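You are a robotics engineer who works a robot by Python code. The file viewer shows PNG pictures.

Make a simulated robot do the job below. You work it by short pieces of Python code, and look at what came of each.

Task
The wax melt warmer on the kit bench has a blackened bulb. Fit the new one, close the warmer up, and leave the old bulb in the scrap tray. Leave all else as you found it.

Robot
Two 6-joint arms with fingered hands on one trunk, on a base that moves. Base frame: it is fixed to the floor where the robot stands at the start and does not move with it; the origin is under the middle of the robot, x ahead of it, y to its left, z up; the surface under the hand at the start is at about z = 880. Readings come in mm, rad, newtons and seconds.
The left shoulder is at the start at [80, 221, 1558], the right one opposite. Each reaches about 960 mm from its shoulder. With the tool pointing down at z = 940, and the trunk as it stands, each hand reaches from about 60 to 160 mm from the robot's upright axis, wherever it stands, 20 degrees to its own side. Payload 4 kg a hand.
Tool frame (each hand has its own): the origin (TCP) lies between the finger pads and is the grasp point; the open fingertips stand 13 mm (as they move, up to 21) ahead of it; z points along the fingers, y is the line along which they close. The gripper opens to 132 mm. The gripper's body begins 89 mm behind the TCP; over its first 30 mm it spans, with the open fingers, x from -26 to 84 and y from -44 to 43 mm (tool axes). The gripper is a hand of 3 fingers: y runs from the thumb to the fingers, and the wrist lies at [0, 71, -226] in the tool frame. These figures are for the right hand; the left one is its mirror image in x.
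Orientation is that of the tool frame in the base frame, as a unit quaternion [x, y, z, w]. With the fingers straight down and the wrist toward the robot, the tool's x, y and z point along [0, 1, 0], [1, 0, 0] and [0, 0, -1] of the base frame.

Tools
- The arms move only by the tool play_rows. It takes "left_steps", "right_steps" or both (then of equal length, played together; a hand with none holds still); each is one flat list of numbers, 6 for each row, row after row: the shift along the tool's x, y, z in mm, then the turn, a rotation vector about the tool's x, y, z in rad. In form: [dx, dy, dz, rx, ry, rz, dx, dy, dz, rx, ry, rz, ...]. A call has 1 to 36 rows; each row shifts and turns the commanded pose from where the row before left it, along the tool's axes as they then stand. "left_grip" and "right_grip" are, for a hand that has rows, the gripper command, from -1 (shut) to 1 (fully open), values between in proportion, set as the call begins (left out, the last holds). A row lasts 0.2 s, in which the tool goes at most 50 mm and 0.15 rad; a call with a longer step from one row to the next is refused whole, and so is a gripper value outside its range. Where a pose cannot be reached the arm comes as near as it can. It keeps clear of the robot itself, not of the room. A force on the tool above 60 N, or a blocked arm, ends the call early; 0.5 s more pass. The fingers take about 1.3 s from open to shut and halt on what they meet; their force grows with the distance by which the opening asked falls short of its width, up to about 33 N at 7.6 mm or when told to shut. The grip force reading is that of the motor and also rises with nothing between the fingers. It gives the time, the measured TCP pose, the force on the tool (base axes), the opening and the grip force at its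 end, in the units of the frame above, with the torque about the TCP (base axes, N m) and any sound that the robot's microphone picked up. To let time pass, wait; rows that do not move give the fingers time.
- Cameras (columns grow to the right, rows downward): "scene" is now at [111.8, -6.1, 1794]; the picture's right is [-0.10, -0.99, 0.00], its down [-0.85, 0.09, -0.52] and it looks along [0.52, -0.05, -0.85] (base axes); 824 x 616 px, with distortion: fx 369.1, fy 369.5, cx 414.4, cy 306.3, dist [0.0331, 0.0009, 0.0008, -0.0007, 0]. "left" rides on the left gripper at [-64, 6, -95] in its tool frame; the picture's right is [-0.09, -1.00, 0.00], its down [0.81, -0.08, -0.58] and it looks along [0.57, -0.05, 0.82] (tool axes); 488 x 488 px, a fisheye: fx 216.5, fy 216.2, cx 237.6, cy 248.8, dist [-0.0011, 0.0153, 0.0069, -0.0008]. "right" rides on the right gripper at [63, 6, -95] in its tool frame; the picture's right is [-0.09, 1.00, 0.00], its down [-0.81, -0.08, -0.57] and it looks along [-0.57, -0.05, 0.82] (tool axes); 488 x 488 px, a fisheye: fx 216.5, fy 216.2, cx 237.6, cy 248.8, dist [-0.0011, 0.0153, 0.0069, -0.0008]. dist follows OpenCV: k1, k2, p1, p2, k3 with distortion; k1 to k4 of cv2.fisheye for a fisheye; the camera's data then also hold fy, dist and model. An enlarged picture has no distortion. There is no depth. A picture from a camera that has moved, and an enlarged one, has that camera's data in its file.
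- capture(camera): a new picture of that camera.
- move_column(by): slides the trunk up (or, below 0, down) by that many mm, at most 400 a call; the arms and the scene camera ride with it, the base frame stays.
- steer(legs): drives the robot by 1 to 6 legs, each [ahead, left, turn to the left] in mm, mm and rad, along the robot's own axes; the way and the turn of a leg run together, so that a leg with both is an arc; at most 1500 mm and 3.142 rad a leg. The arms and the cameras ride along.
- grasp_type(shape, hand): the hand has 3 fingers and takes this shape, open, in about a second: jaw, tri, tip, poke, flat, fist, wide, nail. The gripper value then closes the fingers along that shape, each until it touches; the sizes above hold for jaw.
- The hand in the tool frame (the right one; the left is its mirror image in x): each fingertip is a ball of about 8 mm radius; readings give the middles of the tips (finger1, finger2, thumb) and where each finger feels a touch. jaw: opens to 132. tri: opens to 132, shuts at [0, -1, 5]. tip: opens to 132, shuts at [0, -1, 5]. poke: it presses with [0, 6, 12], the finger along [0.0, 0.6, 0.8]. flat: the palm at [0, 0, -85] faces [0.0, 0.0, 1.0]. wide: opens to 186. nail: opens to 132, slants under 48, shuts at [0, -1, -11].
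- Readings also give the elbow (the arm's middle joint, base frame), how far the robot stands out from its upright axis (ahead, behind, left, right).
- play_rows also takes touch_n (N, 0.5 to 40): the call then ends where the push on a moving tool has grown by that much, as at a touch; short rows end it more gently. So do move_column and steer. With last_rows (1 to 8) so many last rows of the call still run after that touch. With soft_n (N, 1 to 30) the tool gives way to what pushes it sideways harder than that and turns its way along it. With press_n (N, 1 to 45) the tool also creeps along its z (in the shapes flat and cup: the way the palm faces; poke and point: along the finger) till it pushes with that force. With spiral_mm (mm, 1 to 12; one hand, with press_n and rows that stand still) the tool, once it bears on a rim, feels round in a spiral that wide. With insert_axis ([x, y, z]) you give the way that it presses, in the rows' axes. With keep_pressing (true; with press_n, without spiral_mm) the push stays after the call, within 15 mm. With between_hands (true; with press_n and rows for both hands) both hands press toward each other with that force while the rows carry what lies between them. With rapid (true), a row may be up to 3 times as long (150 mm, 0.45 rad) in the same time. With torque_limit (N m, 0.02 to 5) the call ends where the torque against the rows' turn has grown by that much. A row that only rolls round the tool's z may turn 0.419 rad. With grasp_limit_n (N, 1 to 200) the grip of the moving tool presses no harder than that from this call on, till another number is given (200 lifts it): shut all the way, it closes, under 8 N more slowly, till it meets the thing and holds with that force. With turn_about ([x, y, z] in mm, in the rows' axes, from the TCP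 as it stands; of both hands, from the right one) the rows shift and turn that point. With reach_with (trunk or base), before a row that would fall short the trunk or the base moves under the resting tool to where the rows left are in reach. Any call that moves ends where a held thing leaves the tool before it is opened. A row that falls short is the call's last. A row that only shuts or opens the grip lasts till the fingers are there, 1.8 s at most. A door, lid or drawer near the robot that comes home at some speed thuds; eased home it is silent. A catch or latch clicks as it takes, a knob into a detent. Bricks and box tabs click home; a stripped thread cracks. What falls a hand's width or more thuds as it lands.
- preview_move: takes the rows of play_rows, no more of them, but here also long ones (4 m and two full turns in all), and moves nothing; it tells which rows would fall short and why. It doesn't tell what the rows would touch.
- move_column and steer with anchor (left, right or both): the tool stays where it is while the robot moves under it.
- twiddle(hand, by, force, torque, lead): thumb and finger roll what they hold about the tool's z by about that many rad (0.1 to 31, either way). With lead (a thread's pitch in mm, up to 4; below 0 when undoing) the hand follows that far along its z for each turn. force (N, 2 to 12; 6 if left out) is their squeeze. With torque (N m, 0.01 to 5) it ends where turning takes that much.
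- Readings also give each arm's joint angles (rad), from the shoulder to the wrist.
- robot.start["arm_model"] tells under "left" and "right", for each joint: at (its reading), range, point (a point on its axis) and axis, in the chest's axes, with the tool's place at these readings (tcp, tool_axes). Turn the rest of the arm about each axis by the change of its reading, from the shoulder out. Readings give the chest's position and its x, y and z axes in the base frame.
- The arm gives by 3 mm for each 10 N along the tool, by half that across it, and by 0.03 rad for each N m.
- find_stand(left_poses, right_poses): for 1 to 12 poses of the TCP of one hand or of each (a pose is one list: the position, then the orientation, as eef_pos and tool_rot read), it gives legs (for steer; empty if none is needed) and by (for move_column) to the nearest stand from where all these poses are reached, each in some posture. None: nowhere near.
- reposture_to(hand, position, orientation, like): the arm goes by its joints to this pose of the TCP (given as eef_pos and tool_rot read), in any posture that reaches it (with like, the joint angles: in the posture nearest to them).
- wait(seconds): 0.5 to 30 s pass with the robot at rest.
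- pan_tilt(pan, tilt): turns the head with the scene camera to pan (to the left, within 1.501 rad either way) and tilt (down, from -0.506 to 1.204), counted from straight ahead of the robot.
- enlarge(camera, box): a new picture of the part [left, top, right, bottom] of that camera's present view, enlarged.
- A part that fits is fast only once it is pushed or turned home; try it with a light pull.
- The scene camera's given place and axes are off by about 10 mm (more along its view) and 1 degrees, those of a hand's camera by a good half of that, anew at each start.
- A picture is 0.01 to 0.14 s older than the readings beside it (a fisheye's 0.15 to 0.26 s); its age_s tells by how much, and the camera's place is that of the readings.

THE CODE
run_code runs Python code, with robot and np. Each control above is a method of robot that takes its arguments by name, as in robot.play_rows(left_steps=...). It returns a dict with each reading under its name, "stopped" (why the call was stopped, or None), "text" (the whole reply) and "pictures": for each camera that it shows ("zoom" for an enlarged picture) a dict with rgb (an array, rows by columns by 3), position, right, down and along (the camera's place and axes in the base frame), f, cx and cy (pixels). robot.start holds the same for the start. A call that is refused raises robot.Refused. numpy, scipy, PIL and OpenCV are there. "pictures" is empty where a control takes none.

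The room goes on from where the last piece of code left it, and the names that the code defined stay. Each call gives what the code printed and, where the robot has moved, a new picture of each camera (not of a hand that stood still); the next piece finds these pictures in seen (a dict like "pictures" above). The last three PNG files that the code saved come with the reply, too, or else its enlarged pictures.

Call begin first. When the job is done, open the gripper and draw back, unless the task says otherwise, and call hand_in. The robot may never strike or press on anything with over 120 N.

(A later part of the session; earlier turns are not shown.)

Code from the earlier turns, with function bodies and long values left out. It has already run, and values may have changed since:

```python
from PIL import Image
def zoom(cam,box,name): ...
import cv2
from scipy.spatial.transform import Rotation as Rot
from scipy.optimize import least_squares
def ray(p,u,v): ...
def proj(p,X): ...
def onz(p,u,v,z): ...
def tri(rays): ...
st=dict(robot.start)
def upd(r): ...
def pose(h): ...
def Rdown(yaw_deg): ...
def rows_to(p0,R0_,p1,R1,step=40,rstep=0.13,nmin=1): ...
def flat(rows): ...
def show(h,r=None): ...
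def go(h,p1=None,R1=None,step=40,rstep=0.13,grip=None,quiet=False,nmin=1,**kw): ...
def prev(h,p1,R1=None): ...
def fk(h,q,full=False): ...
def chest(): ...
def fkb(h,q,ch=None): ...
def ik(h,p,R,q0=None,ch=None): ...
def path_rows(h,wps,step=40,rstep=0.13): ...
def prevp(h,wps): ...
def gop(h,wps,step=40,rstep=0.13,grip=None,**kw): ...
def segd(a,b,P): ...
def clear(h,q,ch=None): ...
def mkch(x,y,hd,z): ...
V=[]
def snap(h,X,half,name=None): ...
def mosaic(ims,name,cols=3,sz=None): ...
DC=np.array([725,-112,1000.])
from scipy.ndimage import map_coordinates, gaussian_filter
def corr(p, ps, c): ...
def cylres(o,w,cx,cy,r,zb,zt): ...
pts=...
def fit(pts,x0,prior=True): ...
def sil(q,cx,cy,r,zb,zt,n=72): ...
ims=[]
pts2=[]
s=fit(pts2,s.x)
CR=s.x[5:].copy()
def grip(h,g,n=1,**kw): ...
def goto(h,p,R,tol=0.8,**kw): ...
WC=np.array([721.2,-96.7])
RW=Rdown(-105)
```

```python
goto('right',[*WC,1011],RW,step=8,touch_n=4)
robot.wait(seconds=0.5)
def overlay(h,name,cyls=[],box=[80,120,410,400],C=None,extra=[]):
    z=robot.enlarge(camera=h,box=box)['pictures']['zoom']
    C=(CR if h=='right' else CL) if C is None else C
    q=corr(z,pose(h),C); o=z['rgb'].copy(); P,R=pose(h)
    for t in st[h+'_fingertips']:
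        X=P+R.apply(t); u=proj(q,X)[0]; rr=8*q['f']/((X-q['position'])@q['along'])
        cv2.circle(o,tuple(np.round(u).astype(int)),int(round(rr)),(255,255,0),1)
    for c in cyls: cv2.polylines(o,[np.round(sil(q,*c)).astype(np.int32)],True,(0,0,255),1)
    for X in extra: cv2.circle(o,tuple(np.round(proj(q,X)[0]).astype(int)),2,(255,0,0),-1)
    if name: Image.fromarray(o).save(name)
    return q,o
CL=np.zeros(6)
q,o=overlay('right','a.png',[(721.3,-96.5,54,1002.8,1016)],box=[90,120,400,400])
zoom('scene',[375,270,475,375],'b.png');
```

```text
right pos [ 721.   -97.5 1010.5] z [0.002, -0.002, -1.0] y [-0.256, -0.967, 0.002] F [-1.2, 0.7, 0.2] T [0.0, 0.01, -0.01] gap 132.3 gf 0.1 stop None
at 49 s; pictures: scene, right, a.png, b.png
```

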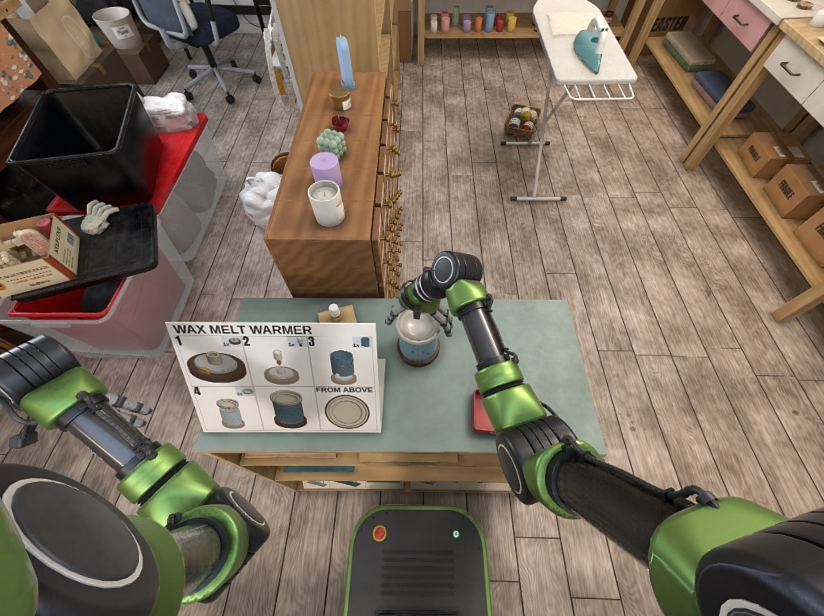

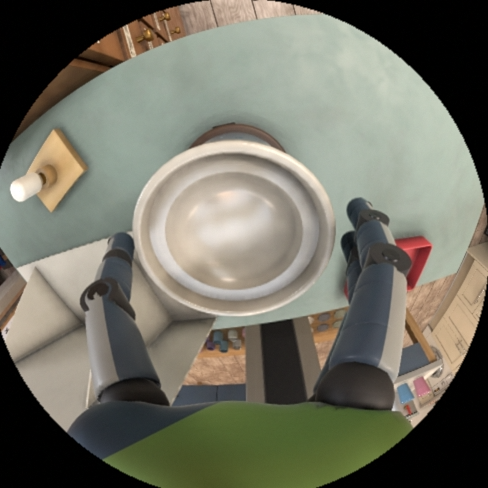

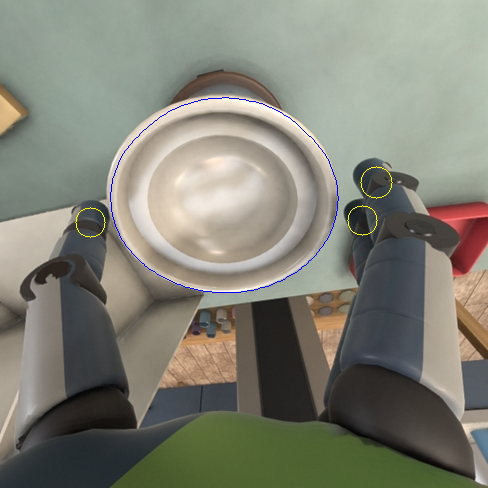

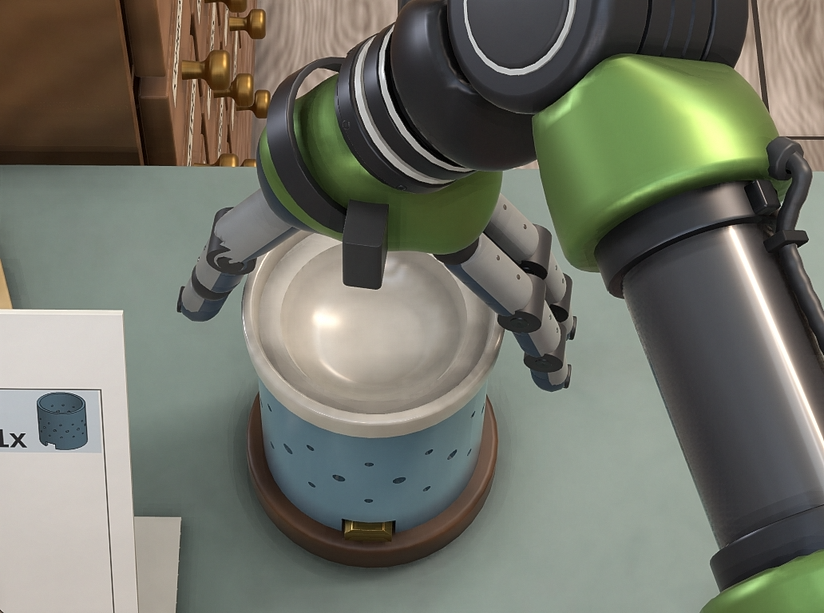

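```python
P,R=pose('right')
goto('right',np.array([*WC,1011])+RW.apply([-1.2,0,0]),RW,step=8)
r=grip('right',0.72)
r=grip('right',0.3,grasp_limit_n=7)
print(r['text'])
q,o=overlay('right','a.png',[(721.3,-96.5,54,1002.8,1016)],box=[90,120,400,400])
zoom('scene',[375,270,475,375],'b.png');
```

```text
right pos [ 718.2  -94.3 1011.1] z [0.003, 0.006, -1.0] y [-0.258, -0.966, -0.006] F [0.4, 0.0, -0.1] T [-0.04, 0.0, -0.01] gap 132.3 gf 0.1 stop None
gap 109.4 gf 1.9 tips [[12.0, 61.0, 5.5], [-12.0, 59.6, 5.8], [0.0, -60.7, 5.3]] F [0.9, 0.8, -0.2] T [0.01, -0.01, 0.03] None ['right_touch: [[8.6, 55.0, 3.9], -, [-1.5, -52.5, -9.9]]']
gap 105.3 gf 7.5 tips [[12.0, 61.0, 5.5], [-11.8, 58.3, 6.5], [-0.7, -59.5, 5.1]] F [-0.4, 0.1, 0.7] T [-0.02, -0.02, 0.01] None ['right_touch: [[8.6, 54.9, 3.8], [-10.8, 54.1, 3.4], [-0.5, -52.1, -5.8]]']
clock: 53.6
left_eef_pos: [557.6, 526.6, 1080.4]
left_tool_rot: [0.995, -0.101, -0.001, 0.0]
left_ft_force: [0.3, -0.2, -0.3]
left_mean force: [0.2, -0.03, 0.25]
left_torque: [0.01, -0.03, -0.01]
left_finger_gap: 131.9
left_finger_force: 0.1
left_shape: jaw
left_fingertips: [[-12.7, 73.6, 5.2], [12.3, 74.1, 5.3], [1.1, -74.5, 3.5]]
left_joint angles: [0.909, 0.087, 0.0, 1.948, -0.36, -1.429, -2.627]
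left_elbow: [312.2, 227.0, 1190.2]
right_eef_pos: [718.3, -94.3, 1010.8]
right_tool_rot: [0.992, -0.13, 0.001, -0.003]
right_ft_force: [-0.4, 0.1, 0.7]
right_mean force: [-0.03, 0.15, -0.27]
right_torque: [-0.02, -0.02, 0.01]
right_finger_gap: 105.3
right_finger_force: 7.5
right_shape: jaw
right_fingertips: [[12.0, 61.0, 5.5], [-11.8, 58.3, 6.5], [-0.7, -59.5, 5.1]]
right_touch: [[8.6, 54.9, 3.8], [-10.8, 54.1, 3.4], [-0.5, -52.1, -5.8]]
right_joint angles: [-0.314, 0.311, 0.0, 1.443, 0.627, -1.426, 2.039]
right_elbow: [358.9, -233.2, 1213.3]
right joints allow a turn about the tool's z of: [0.873, -1.047]
trunk travel left (down, up): [-811.0, 29.0]
robot x, y, heading: [159.0, -33.0, -0.118]
stands out: [651.0, 290.0, 690.0, 309.0]
chest position: [161.8, -31.8, 1557.9]
chest axes: [[0.993, -0.1177, -0.0022], [0.1177, 0.993, -0.0011], [0.0023, 0.0008, 1.0]]
head pan, tilt: [0.0, 1.0]
at 54 s; pictures: scene, right, a.png, b.png
```

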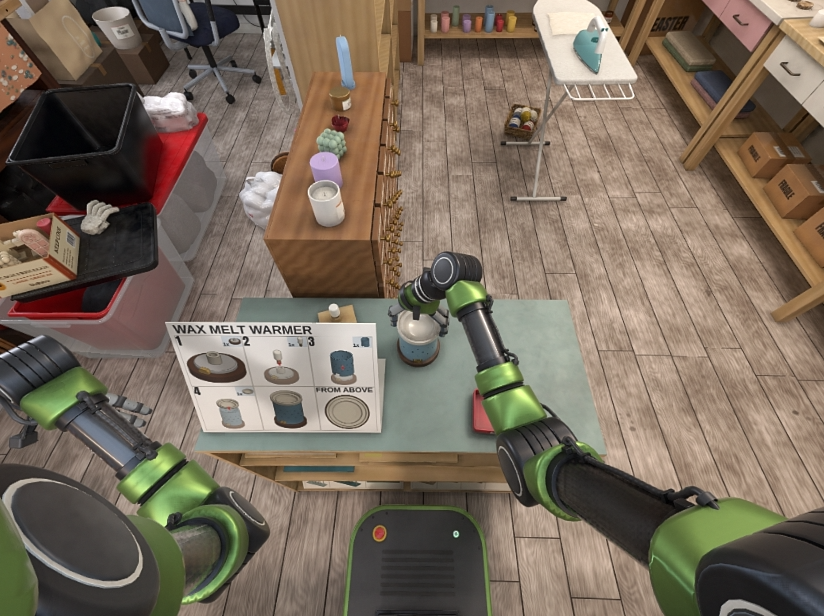

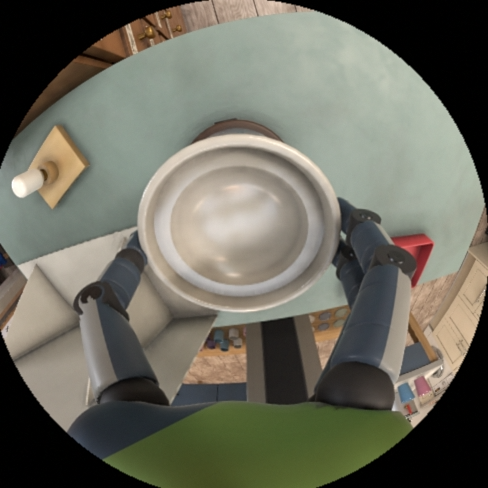

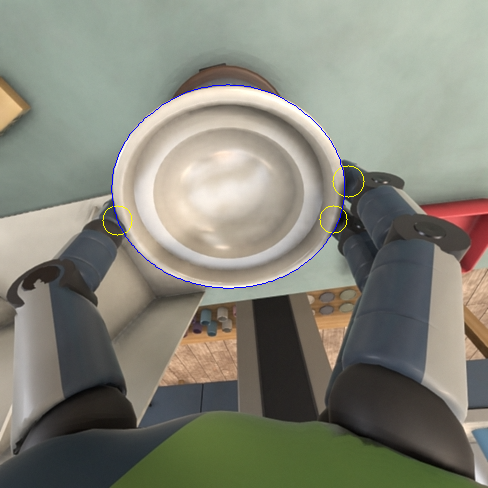

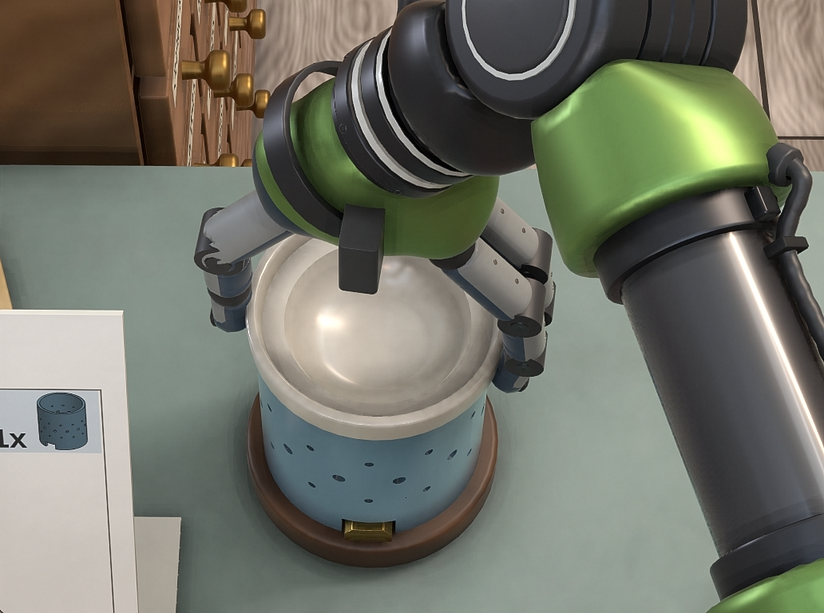

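```python
def mf(h,t=0.6):
    r=upd(robot.wait(seconds=t)); 
    f=np.array(r.get(h+'_mean force',r[h+'_ft_force'])); return f
r=grip('right',0.2,grasp_limit_n=12)
DISH_PICK=pose('right'); print(DISH_PICK[0],mf('right'))
P,R=pose('right')
go('right',P+[0,0,8],R,step=2,touch_n=10); print(mf('right'))
go('right',P+[0,0,45],R,step=6,touch_n=10); print(mf('right'),st['right_touch'])
zoom('scene',[375,270,475,375],'b.png');
```

```text
gap 103.8 gf 11.8 tips [[12.2, 60.4, 6.0], [-12.4, 58.5, 6.4], [-0.1, -57.9, 5.3]] F [0.5, 0.3, 0.1] T [-0.02, 0.0, 0.01] None ['right_touch: [[8.7, 54.6, 3.0], [-10.9, 52.3, 3.5], [-1.0, -51.8, -5.3]]']
[ 718.3  -94.3 1010.7] [-0.2   0.31 -0.06]
right pos [ 719.6  -93.8 1019.1] z [0.003, 0.006, -1.0] y [-0.258, -0.966, -0.006] F [-0.9, -0.3, -0.6] T [0.03, -0.02, 0.02] gap 103.4 gf 12.2 stop None
[-0.04  0.02 -1.31]
right pos [ 715.5  -95.5 1057.6] z [0.005, 0.005, -1.0] y [-0.258, -0.966, -0.006] F [-0.1, 0.6, -1.2] T [-0.01, -0.02, -0.01] gap 102.6 gf 11.7 stop None
[-0.1   0.07 -1.36] [[10.2, 54.7, 3.4], [-10.8, 53.3, 3.2], [-0.5, -52.0, -5.8]]
at 59 s; pictures: scene, right, b.png
```

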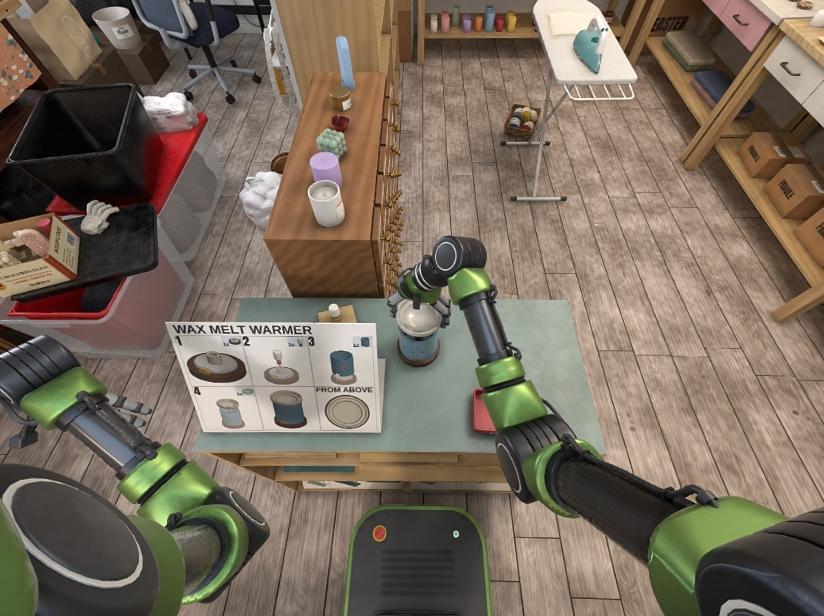

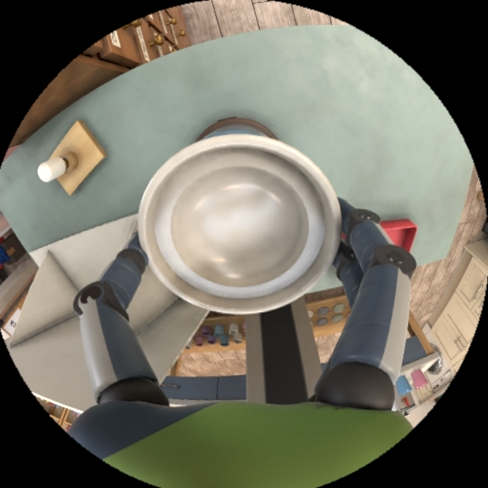

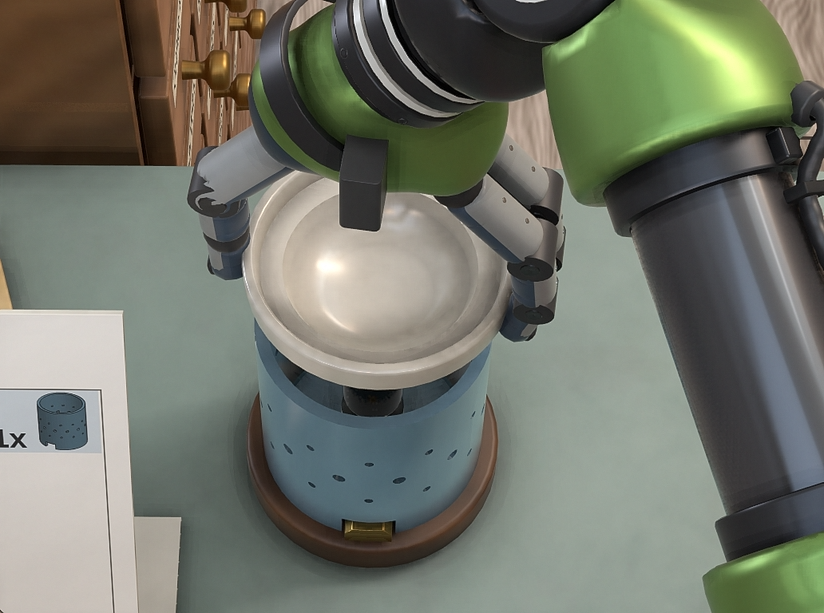

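```python
w=[([720,-260,1060],RW),([725,-445,1000],RW),([725,-445,930],RW)]
r=prevp('right',w)
if 'every row' in r['text']:
    gop('right',w,step=20)
    print(mf('right'))
    r=go('right',[725,-445,890],RW,step=2,touch_n=2.0); print(mf('right'),st['right_touch'])
    zoom('scene',[480,280,600,380],'b.png');
```

```text
10 every row is in reach
right fingertips at the last pose, as now bent (base frame): [[722.0, -506.0, 925.0], [699.0, -498.0, 926.0], [741.0, -389.0, 925.0]]
right pos [ 724.5 -445.   930.5] z [0.003, -0.006, -1.0] y [-0.258, -0.966, 0.005] F [0.5, -0.3, -0.4] T [-0.01, 0.03, 0.0] gap 102.5 gf 12.2 stop None
[ 0.05  0.28 -0.87]
right pos [ 727.4 -445.3  901.5] z [0.003, -0.006, -1.0] y [-0.258, -0.966, 0.005] F [-0.4, -0.8, 0.6] T [0.0, 0.0, -0.02] gap 101.5 gf 11.7 stop stopped in row 18 (right hand): the force on the tool changed by as much as was asked; the commanded pose now lies on the row's line, as far along as the tool got
[ 0.44 -0.32 -0.21] [[10.1, 54.8, 2.6], [-11.6, 53.1, 2.7], [-1.1, -51.3, -5.7]]
at 70 s; pictures: scene, right, b.png
```

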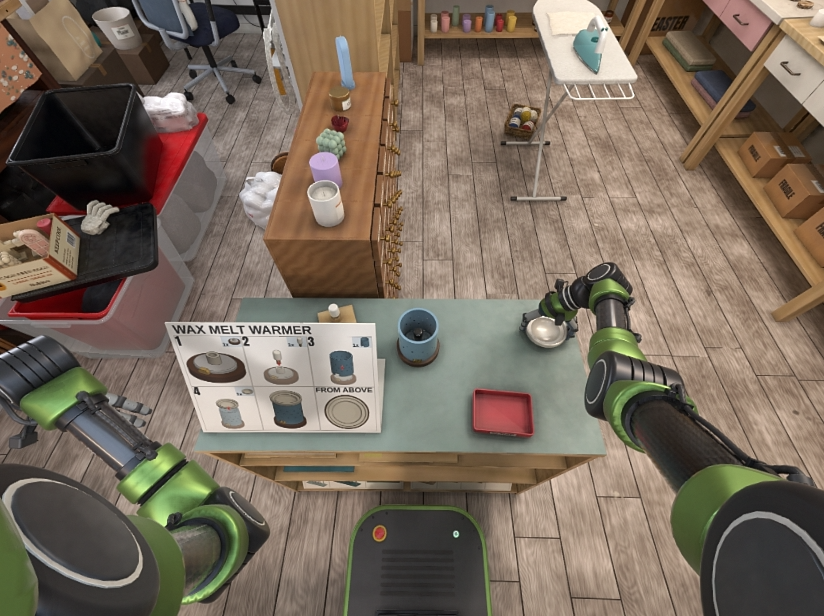

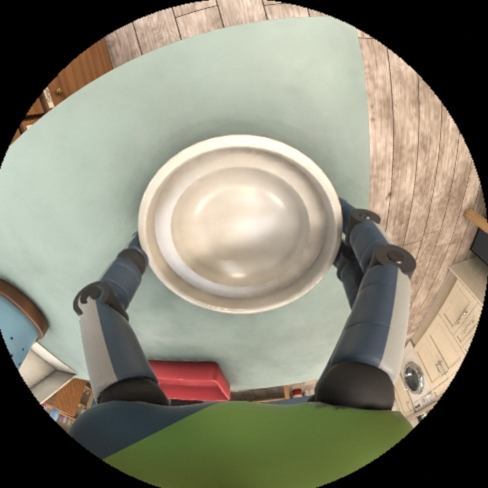

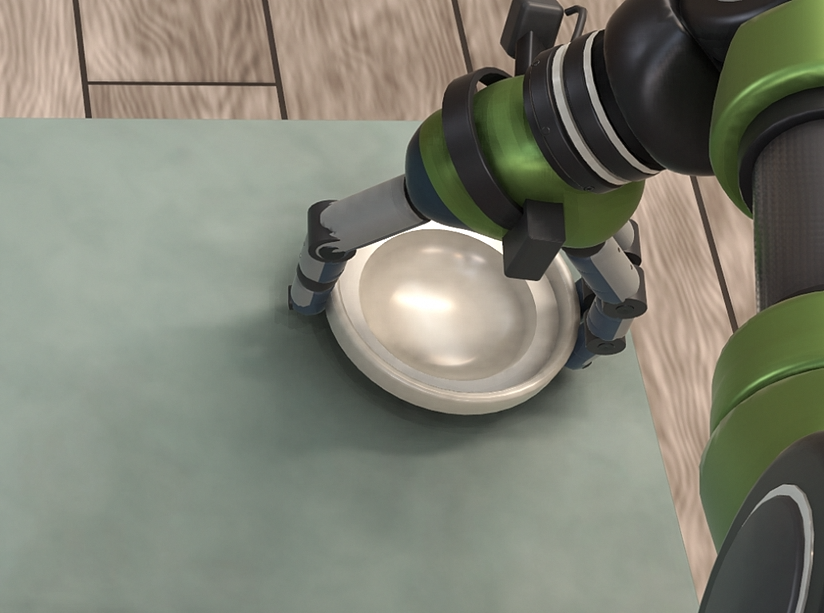

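```python
go('right',pose('right')[0]+[0,0,-0.7],step=1); print(mf('right'))
DISH_PUT=pose('right')
grip('right',0.72); grip('right',1.0)
go('right',pose('right')[0]+[0,0,60],step=10)
gop('right',[([725,-400,1060],RW),([730,-110,1070],RW)],step=30)
robot.wait(seconds=0.5)
V2=[snap('right',[721,-97,970],90,'a.png')]
zoom('scene',[480,280,600,380],'b.png');
```

```text
right pos [ 726.7 -444.7  902. ] z [-0.006, -0.003, -1.0] y [-0.258, -0.966, 0.005] F [0.1, -0.6, -0.1] T [0.02, -0.05, 0.0] gap 101.6 gf 11.6 stop None
[-0.33 -0.79 -0.26]
gap 113.0 gf 0.1 tips [[12.1, 64.0, 4.8], [-11.7, 63.8, 5.1], [0.2, -65.1, 4.1]] F [0.6, -0.3, 0.3] T [0.0, -0.03, 0.03] None []
gap 131.5 gf 0.1 tips [[11.9, 75.2, 5.6], [-11.4, 74.0, 5.7], [0.1, -76.0, 3.9]] F [0.7, -0.1, -0.3] T [0.01, 0.0, 0.03] None []
right pos [ 726.6 -444.8  960.8] z [-0.007, -0.005, -1.0] y [-0.258, -0.966, 0.007] F [-0.8, 0.4, 0.5] T [0.02, -0.02, 0.01] gap 131.5 gf 0.1 stop None
right pos [ 731.  -112.7 1073.4] z [0.001, 0.004, -1.0] y [-0.258, -0.966, -0.004] F [0.0, 0.3, 0.2] T [0.02, 0.03, 0.05] gap 131.5 gf 0.1 stop None
at 80 s; pictures: scene, right, a.png, b.png
```

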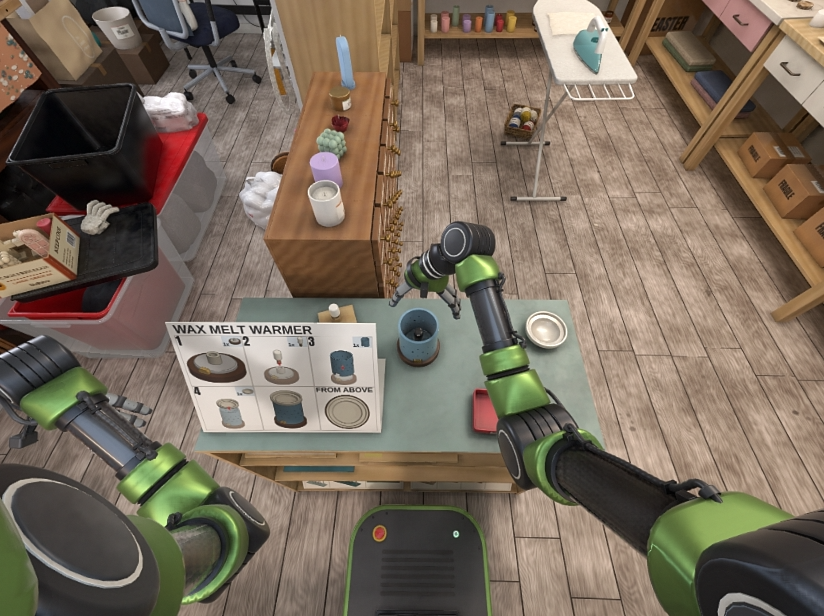

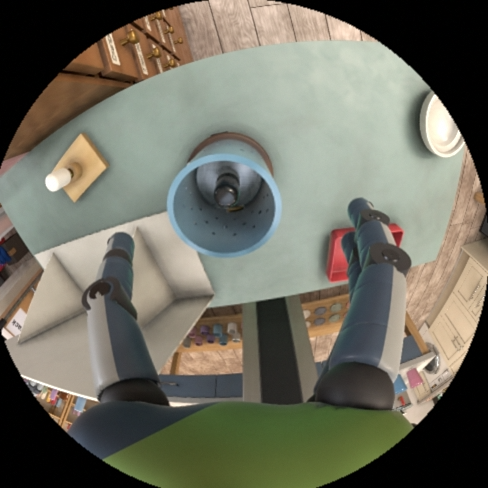

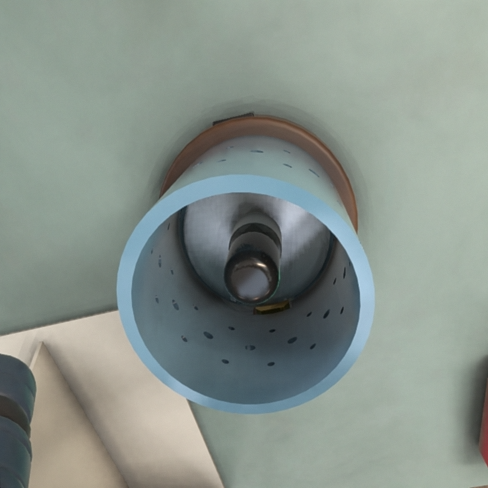

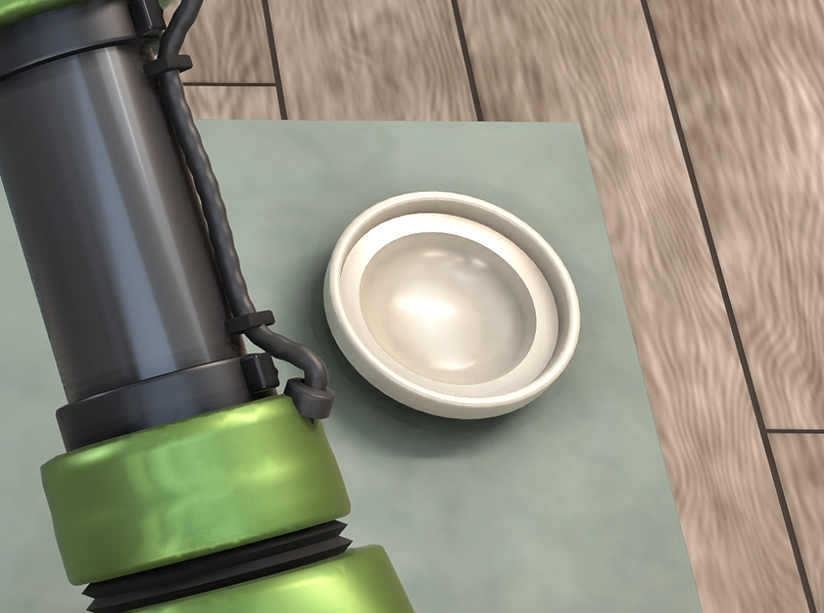

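```python
def circfit(q,pp,z):
    X=np.array([onz(q,*u,z)[:2] for u in pp])
    s=least_squares(lambda x:np.linalg.norm(X-x[:2],axis=1)-x[2],np.r_[X.mean(0),40]); return s.x,s.fun
q=corr(V2[0]['z'],V2[0]['pose'],CR)
for z in (998,1002,1006):
    print(z,circfit(q,[(117,290),(240,175),(375,302),(252,414)],z),circfit(q,[(132,295),(245,193),(360,303),(250,405)],z)[0])
goto('right',[720.5,-96.5,1025],RW,step=15)
goto('right',[720.5,-96.5,985],RW,step=8,touch_n=4)
robot.wait(seconds=0.5)
q,o=overlay('right','a.png',[(721.3,-96.5,48,1002,1002.5)],box=[90,120,400,400])
SL0=zoom('scene',[385,290,455,375],'b.png');
```

```text
998 (array([718.8 , -95.52,  51.38]), array([-0.09,  0.1 , -0.09,  0.08])) [718.6  -95.38  45.73]
1002 (array([720.54, -96.47,  50.19]), array([-0.09,  0.1 , -0.09,  0.08])) [720.35 -96.32  44.66]
1006 (array([722.29, -97.41,  48.99]), array([-0.09,  0.1 , -0.09,  0.07])) [722.09 -97.27  43.6 ]
right pos [ 720.7  -95.  1023.3] z [-0.004, 0.002, -1.0] y [-0.254, -0.967, -0.001] F [-0.5, 0.4, 0.4] T [-0.01, 0.0, 0.01] gap 131.5 gf 0.1 stop None
right pos [720.  -96.5 983.6] z [-0.002, -0.002, -1.0] y [-0.26, -0.966, 0.002] F [-0.1, -0.3, 0.2] T [0.0, -0.04, 0.0] gap 131.5 gf 0.0 stop None
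at 87 s; pictures: scene, right, a.png, b.png
```

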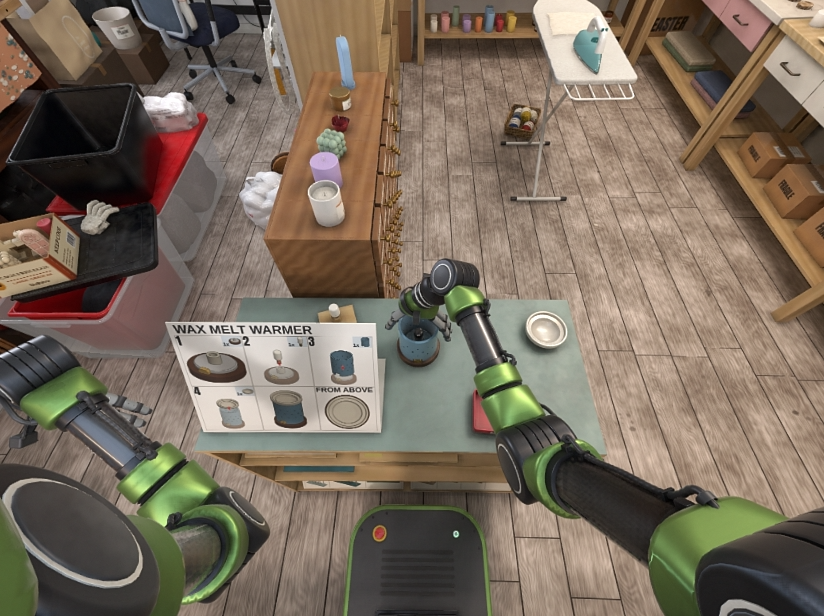

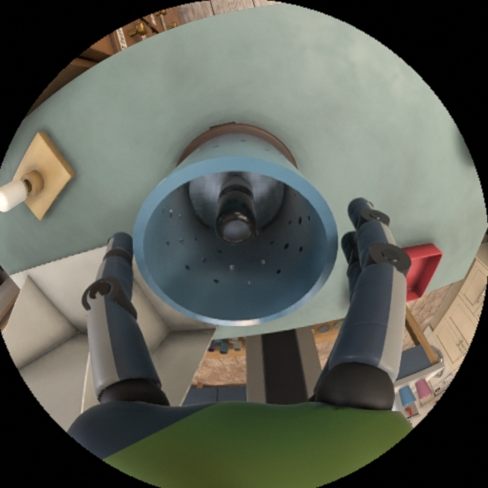

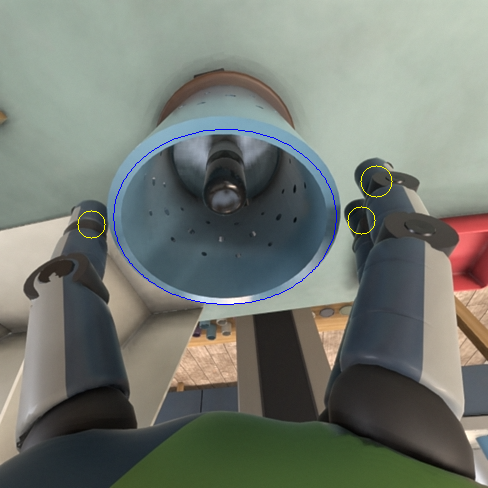

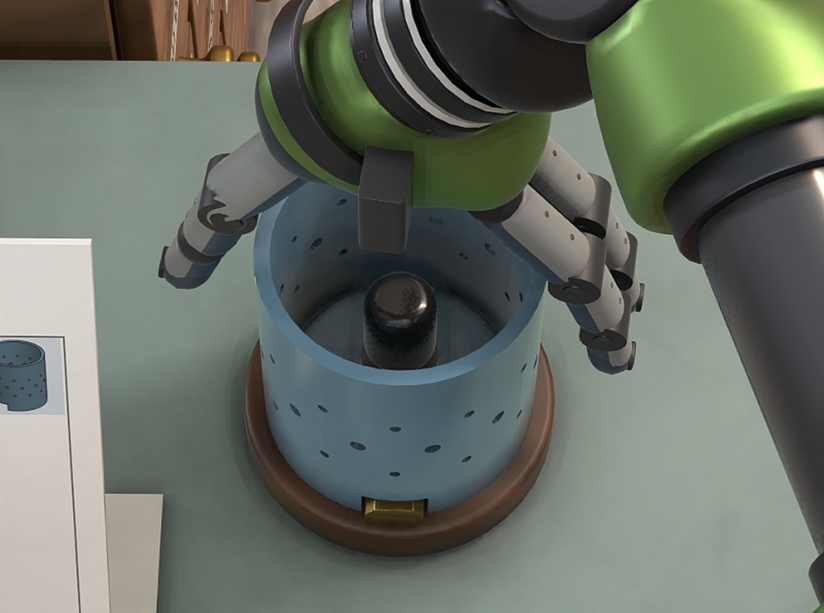

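```python
SLV_VIEW0=(q,pose('right'))
r=grip('right',0.66,grasp_limit_n=7)
r=grip('right',0.2,grasp_limit_n=7)
r=grip('right',0.1,grasp_limit_n=15)
SLV_PICK=pose('right'); print(SLV_PICK[0],SLV_PICK[1].as_quat(),mf('right'))
SLV_VIEW1=snap('right',[721,-97,980],130)
def rel(h,d,rot=(0,0,0),n=1,grip=None,quiet=False,**kw):
    # base-axes shift d and base-axes rotation vector, relative to the commanded pose
    P,R=pose(h)
    rows=rows_to(P,R,P+np.array(d,float),Rot.from_rotvec(rot)*R,1e9,1e9,n)
    a={h+'_steps':flat(rows)}
    if grip is not None: a[h+'_grip']=grip
    r=upd(robot.play_rows(**a,**kw))
    for l in r['text'].split('\n'):
        if 'reach' in l or 'sound' in l or 'heard' in l or 'click' in l: print(l)
    if not quiet: show(h)
    return r
rel('right',[0,0,8],n=5,touch_n=8); print(mf('right'),st['right_touch'])
zoom('scene',[385,290,455,375],'b.png');
```

```text
gap 109.1 gf 0.0 tips [[11.6, 63.4, 4.6], [-11.7, 63.2, 4.7], [0.1, -62.5, 4.1]] F [0.2, -0.2, -0.1] T [-0.01, 0.01, -0.02] None []
gap 93.0 gf 7.6 tips [[11.4, 53.5, 6.2], [-11.8, 55.3, 5.0], [-0.5, -54.8, 4.3]] F [-0.4, 0.3, -0.3] T [-0.05, -0.01, -0.02] None ['right_touch: [[11.0, 47.8, 6.2], [-8.8, 48.5, 4.4], [1.4, -47.7, 4.0]]']
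gap 91.0 gf 15.2 tips [[11.4, 53.5, 6.2], [-12.2, 54.5, 4.7], [0.5, -53.7, 4.9]] F [-1.8, 2.4, 0.3] T [0.01, -0.02, -0.02] None ['right_touch: [[11.0, 48.0, 6.5], [-9.5, 49.0, 5.3], [1.0, -48.5, 4.0]]']
[721.2 -95.7 984.1] [ 0.99 -0.13 -0.    0.  ] [0.   1.36 0.04]
right pos [720.7 -96.2 990.5] z [-0.002, -0.002, -1.0] y [-0.26, -0.966, 0.002] F [0.8, 0.1, -3.8] T [0.03, 0.03, -0.02] gap 91.0 gf 14.8 stop None
[ 0.12  0.16 -3.7 ] [[11.3, 47.7, 6.1], [-8.6, 49.2, 4.4], [1.4, -48.3, 4.2]]
at 93 s; pictures: scene, right, b.png
```

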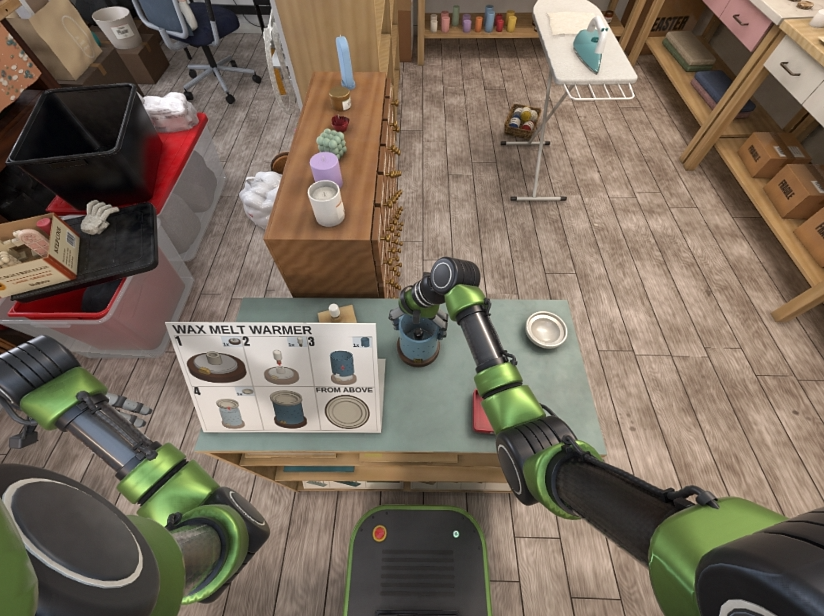

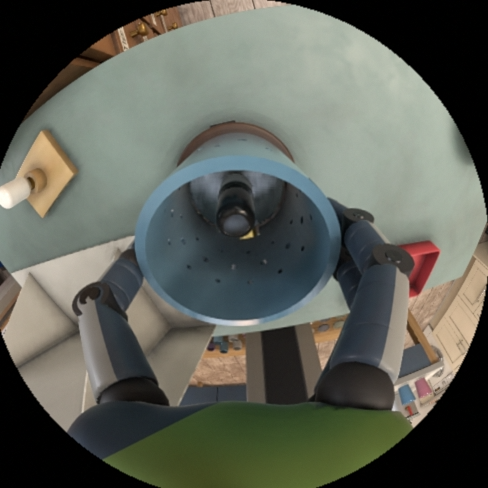

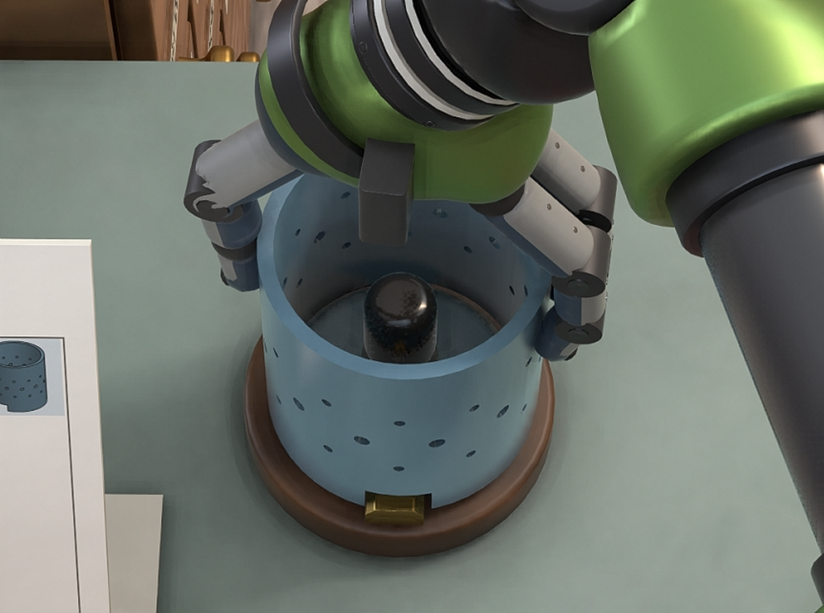

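```python
rel('right',[0,0,105],n=21,touch_n=5); print(mf('right'),st['right_touch'])
SLV_UP=pose('right')
SLV_VIEW2=snap('right',[721,-97,980],130,'a.png')
zoom('scene',[375,260,475,380],'b.png');
```

```text
right pos [ 718.9  -95.6 1097.9] z [-0.002, -0.002, -1.0] y [-0.26, -0.966, 0.002] F [-0.9, -0.1, -3.5] T [0.01, 0.02, 0.02] gap 91.0 gf 15.5 stop None
[ 0.25 -0.07 -3.81] [[11.0, 47.9, 5.9], [-8.9, 48.4, 5.0], [0.8, -47.4, 4.6]]
at 98 s; pictures: scene, right, a.png, b.png
```

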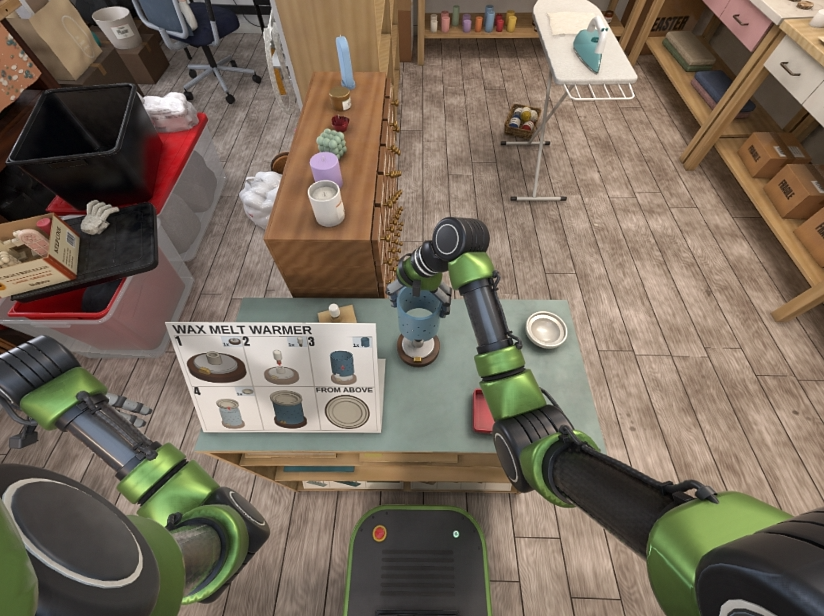

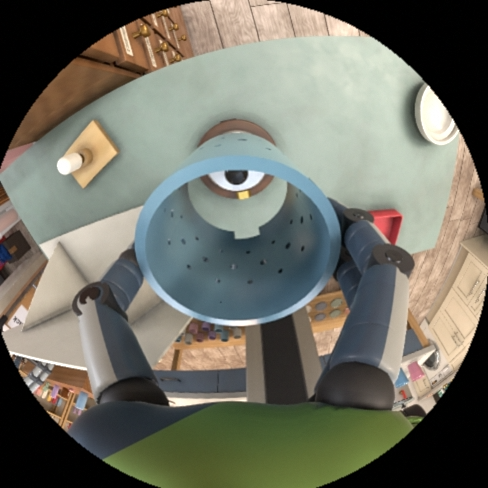

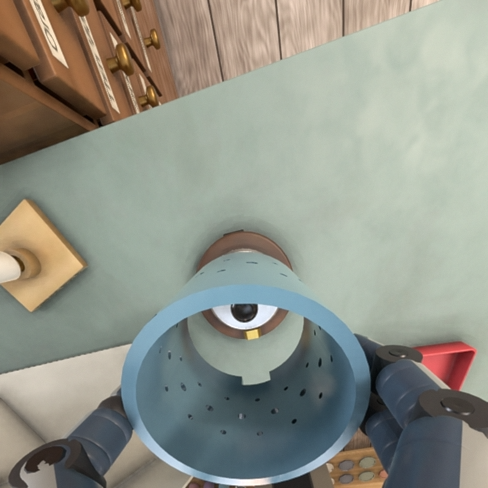

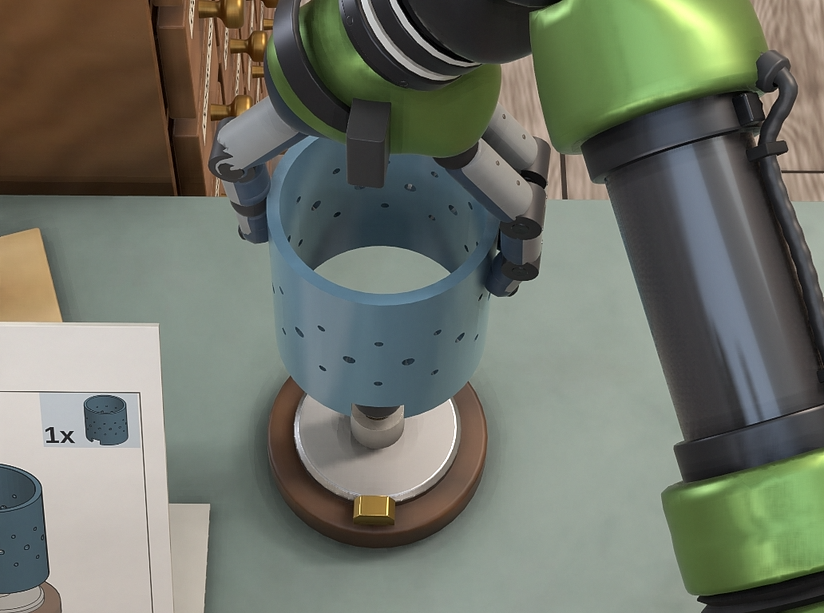

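```python
gop('right',[([750,-295,1100],RW),([750,-295,990],RW)],step=20)
print(mf('right'))
r=rel('right',[0,0,-36],n=24,touch_n=4.0); print(mf('right'),st['right_touch'])
zoom('scene',[440,280,560,380],'b.png');
```

```text
right pos [ 752.4 -295.   989.7] z [0.002, -0.0, -1.0] y [-0.258, -0.966, -0.0] F [0.2, 0.7, -3.1] T [0.05, 0.03, 0.02] gap 91.0 gf 15.2 stop None
[ 0.32 -0.21 -3.73]
right pos [ 752.4 -295.6  963.3] z [-0.0, -0.002, -1.0] y [-0.258, -0.966, 0.002] F [-0.2, -0.3, -2.4] T [-0.01, 0.02, -0.01] gap 90.8 gf 14.8 stop stopped in row 22 (right hand): the force on the tool changed by as much as was asked; the commanded pose now lies on the row's line, as far along as the tool got
[-0.28  0.53 -2.33] [[11.1, 48.0, 6.8], [-8.7, 49.0, 4.8], [1.1, -47.3, 4.6]]
at 108 s; pictures: scene, right, b.png
```

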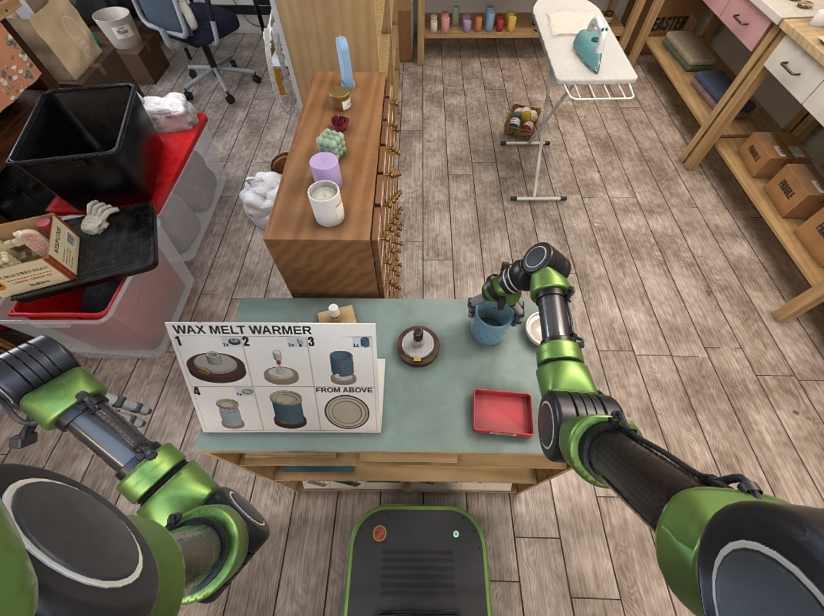

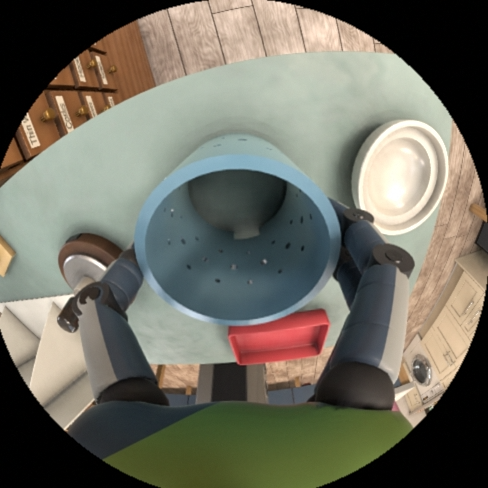

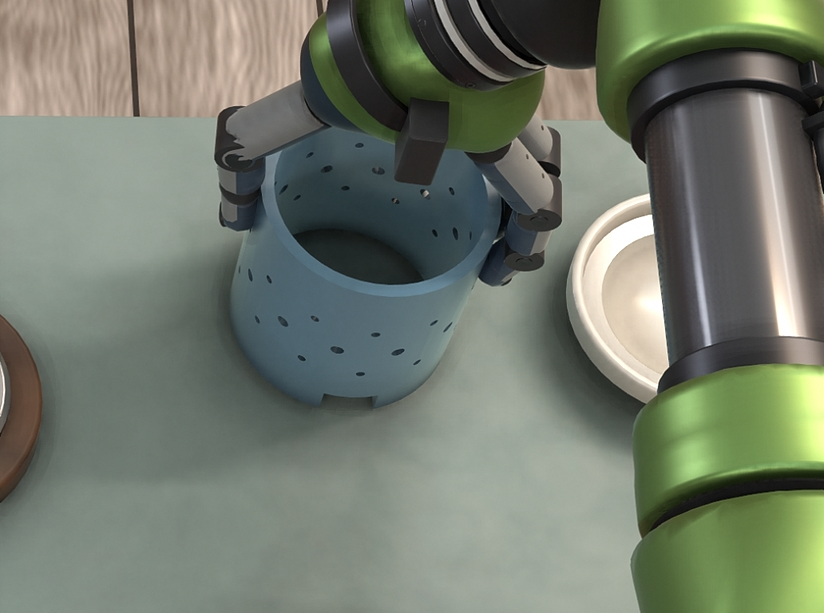

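```python
rel('right',[0,0,-1],n=2); print(mf('right'))
SLV_PUT=pose('right')
grip('right',0.6); grip('right',1.0)
rel('right',[0,0,70],n=7)
gop('right',[([750,-200,1060],RW),([760,-105,1040],RW)],step=25)
robot.wait(seconds=0.5)
V3=[snap('right',[721,-97,930],70)]
go('right',[800,-105,1000],RW,step=20); robot.wait(seconds=0.5)
V3.append(snap('right',[721,-97,930],75))
go('right',[690,-170,1010],Rdown(-150),step=20); robot.wait(seconds=0.5)
V3.append(snap('right',[721,-97,930],75))
mosaic([v['z']['rgb'] for v in V3],'a.png')
SB0=zoom('scene',[385,310,455,375],'b.png');
```

```text
right pos [ 752.4 -295.7  963. ] z [0.002, -0.002, -1.0] y [-0.258, -0.966, 0.002] F [-0.2, 1.8, 0.3] T [-0.08, 0.01, -0.02] gap 90.8 gf 14.7 stop None
[-0.48  1.33  0.98]
gap 104.1 gf 0.1 tips [[12.4, 59.8, 5.3], [-11.0, 60.8, 6.1], [0.0, -61.8, 4.8]] F [-0.4, 0.4, 0.0] T [-0.02, -0.02, 0.02] None []
gap 131.2 gf 0.0 tips [[11.4, 74.3, 5.0], [-12.1, 73.7, 4.9], [0.1, -74.6, 4.0]] F [0.5, -0.1, 0.7] T [-0.03, -0.02, 0.0] None []
right pos [ 751.4 -294.6 1032.1] z [0.002, -0.002, -1.0] y [-0.258, -0.966, 0.002] F [-0.1, 0.2, 0.0] T [0.02, 0.03, 0.03] gap 131.2 gf 0.1 stop None
right pos [ 759.6 -106.1 1039.9] z [0.0, 0.002, -1.0] y [-0.258, -0.966, -0.002] F [0.1, -0.6, 0.0] T [-0.03, -0.01, 0.04] gap 131.2 gf 0.1 stop None
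right pos [ 800.2 -105.  1001.2] z [0.001, 0.004, -1.0] y [-0.258, -0.966, -0.004] F [0.4, 0.3, -0.7] T [0.04, 0.02, 0.03] gap 131.2 gf 0.1 stop None
right pos [ 690.5 -171.2 1009. ] z [-0.002, 0.001, -1.0] y [-0.865, -0.502, 0.001] F [0.0, -0.3, -0.4] T [0.0, -0.03, 0.0] gap 131.2 gf 0.1 stop None
at 121 s; pictures: scene, right, a.png, b.png
```

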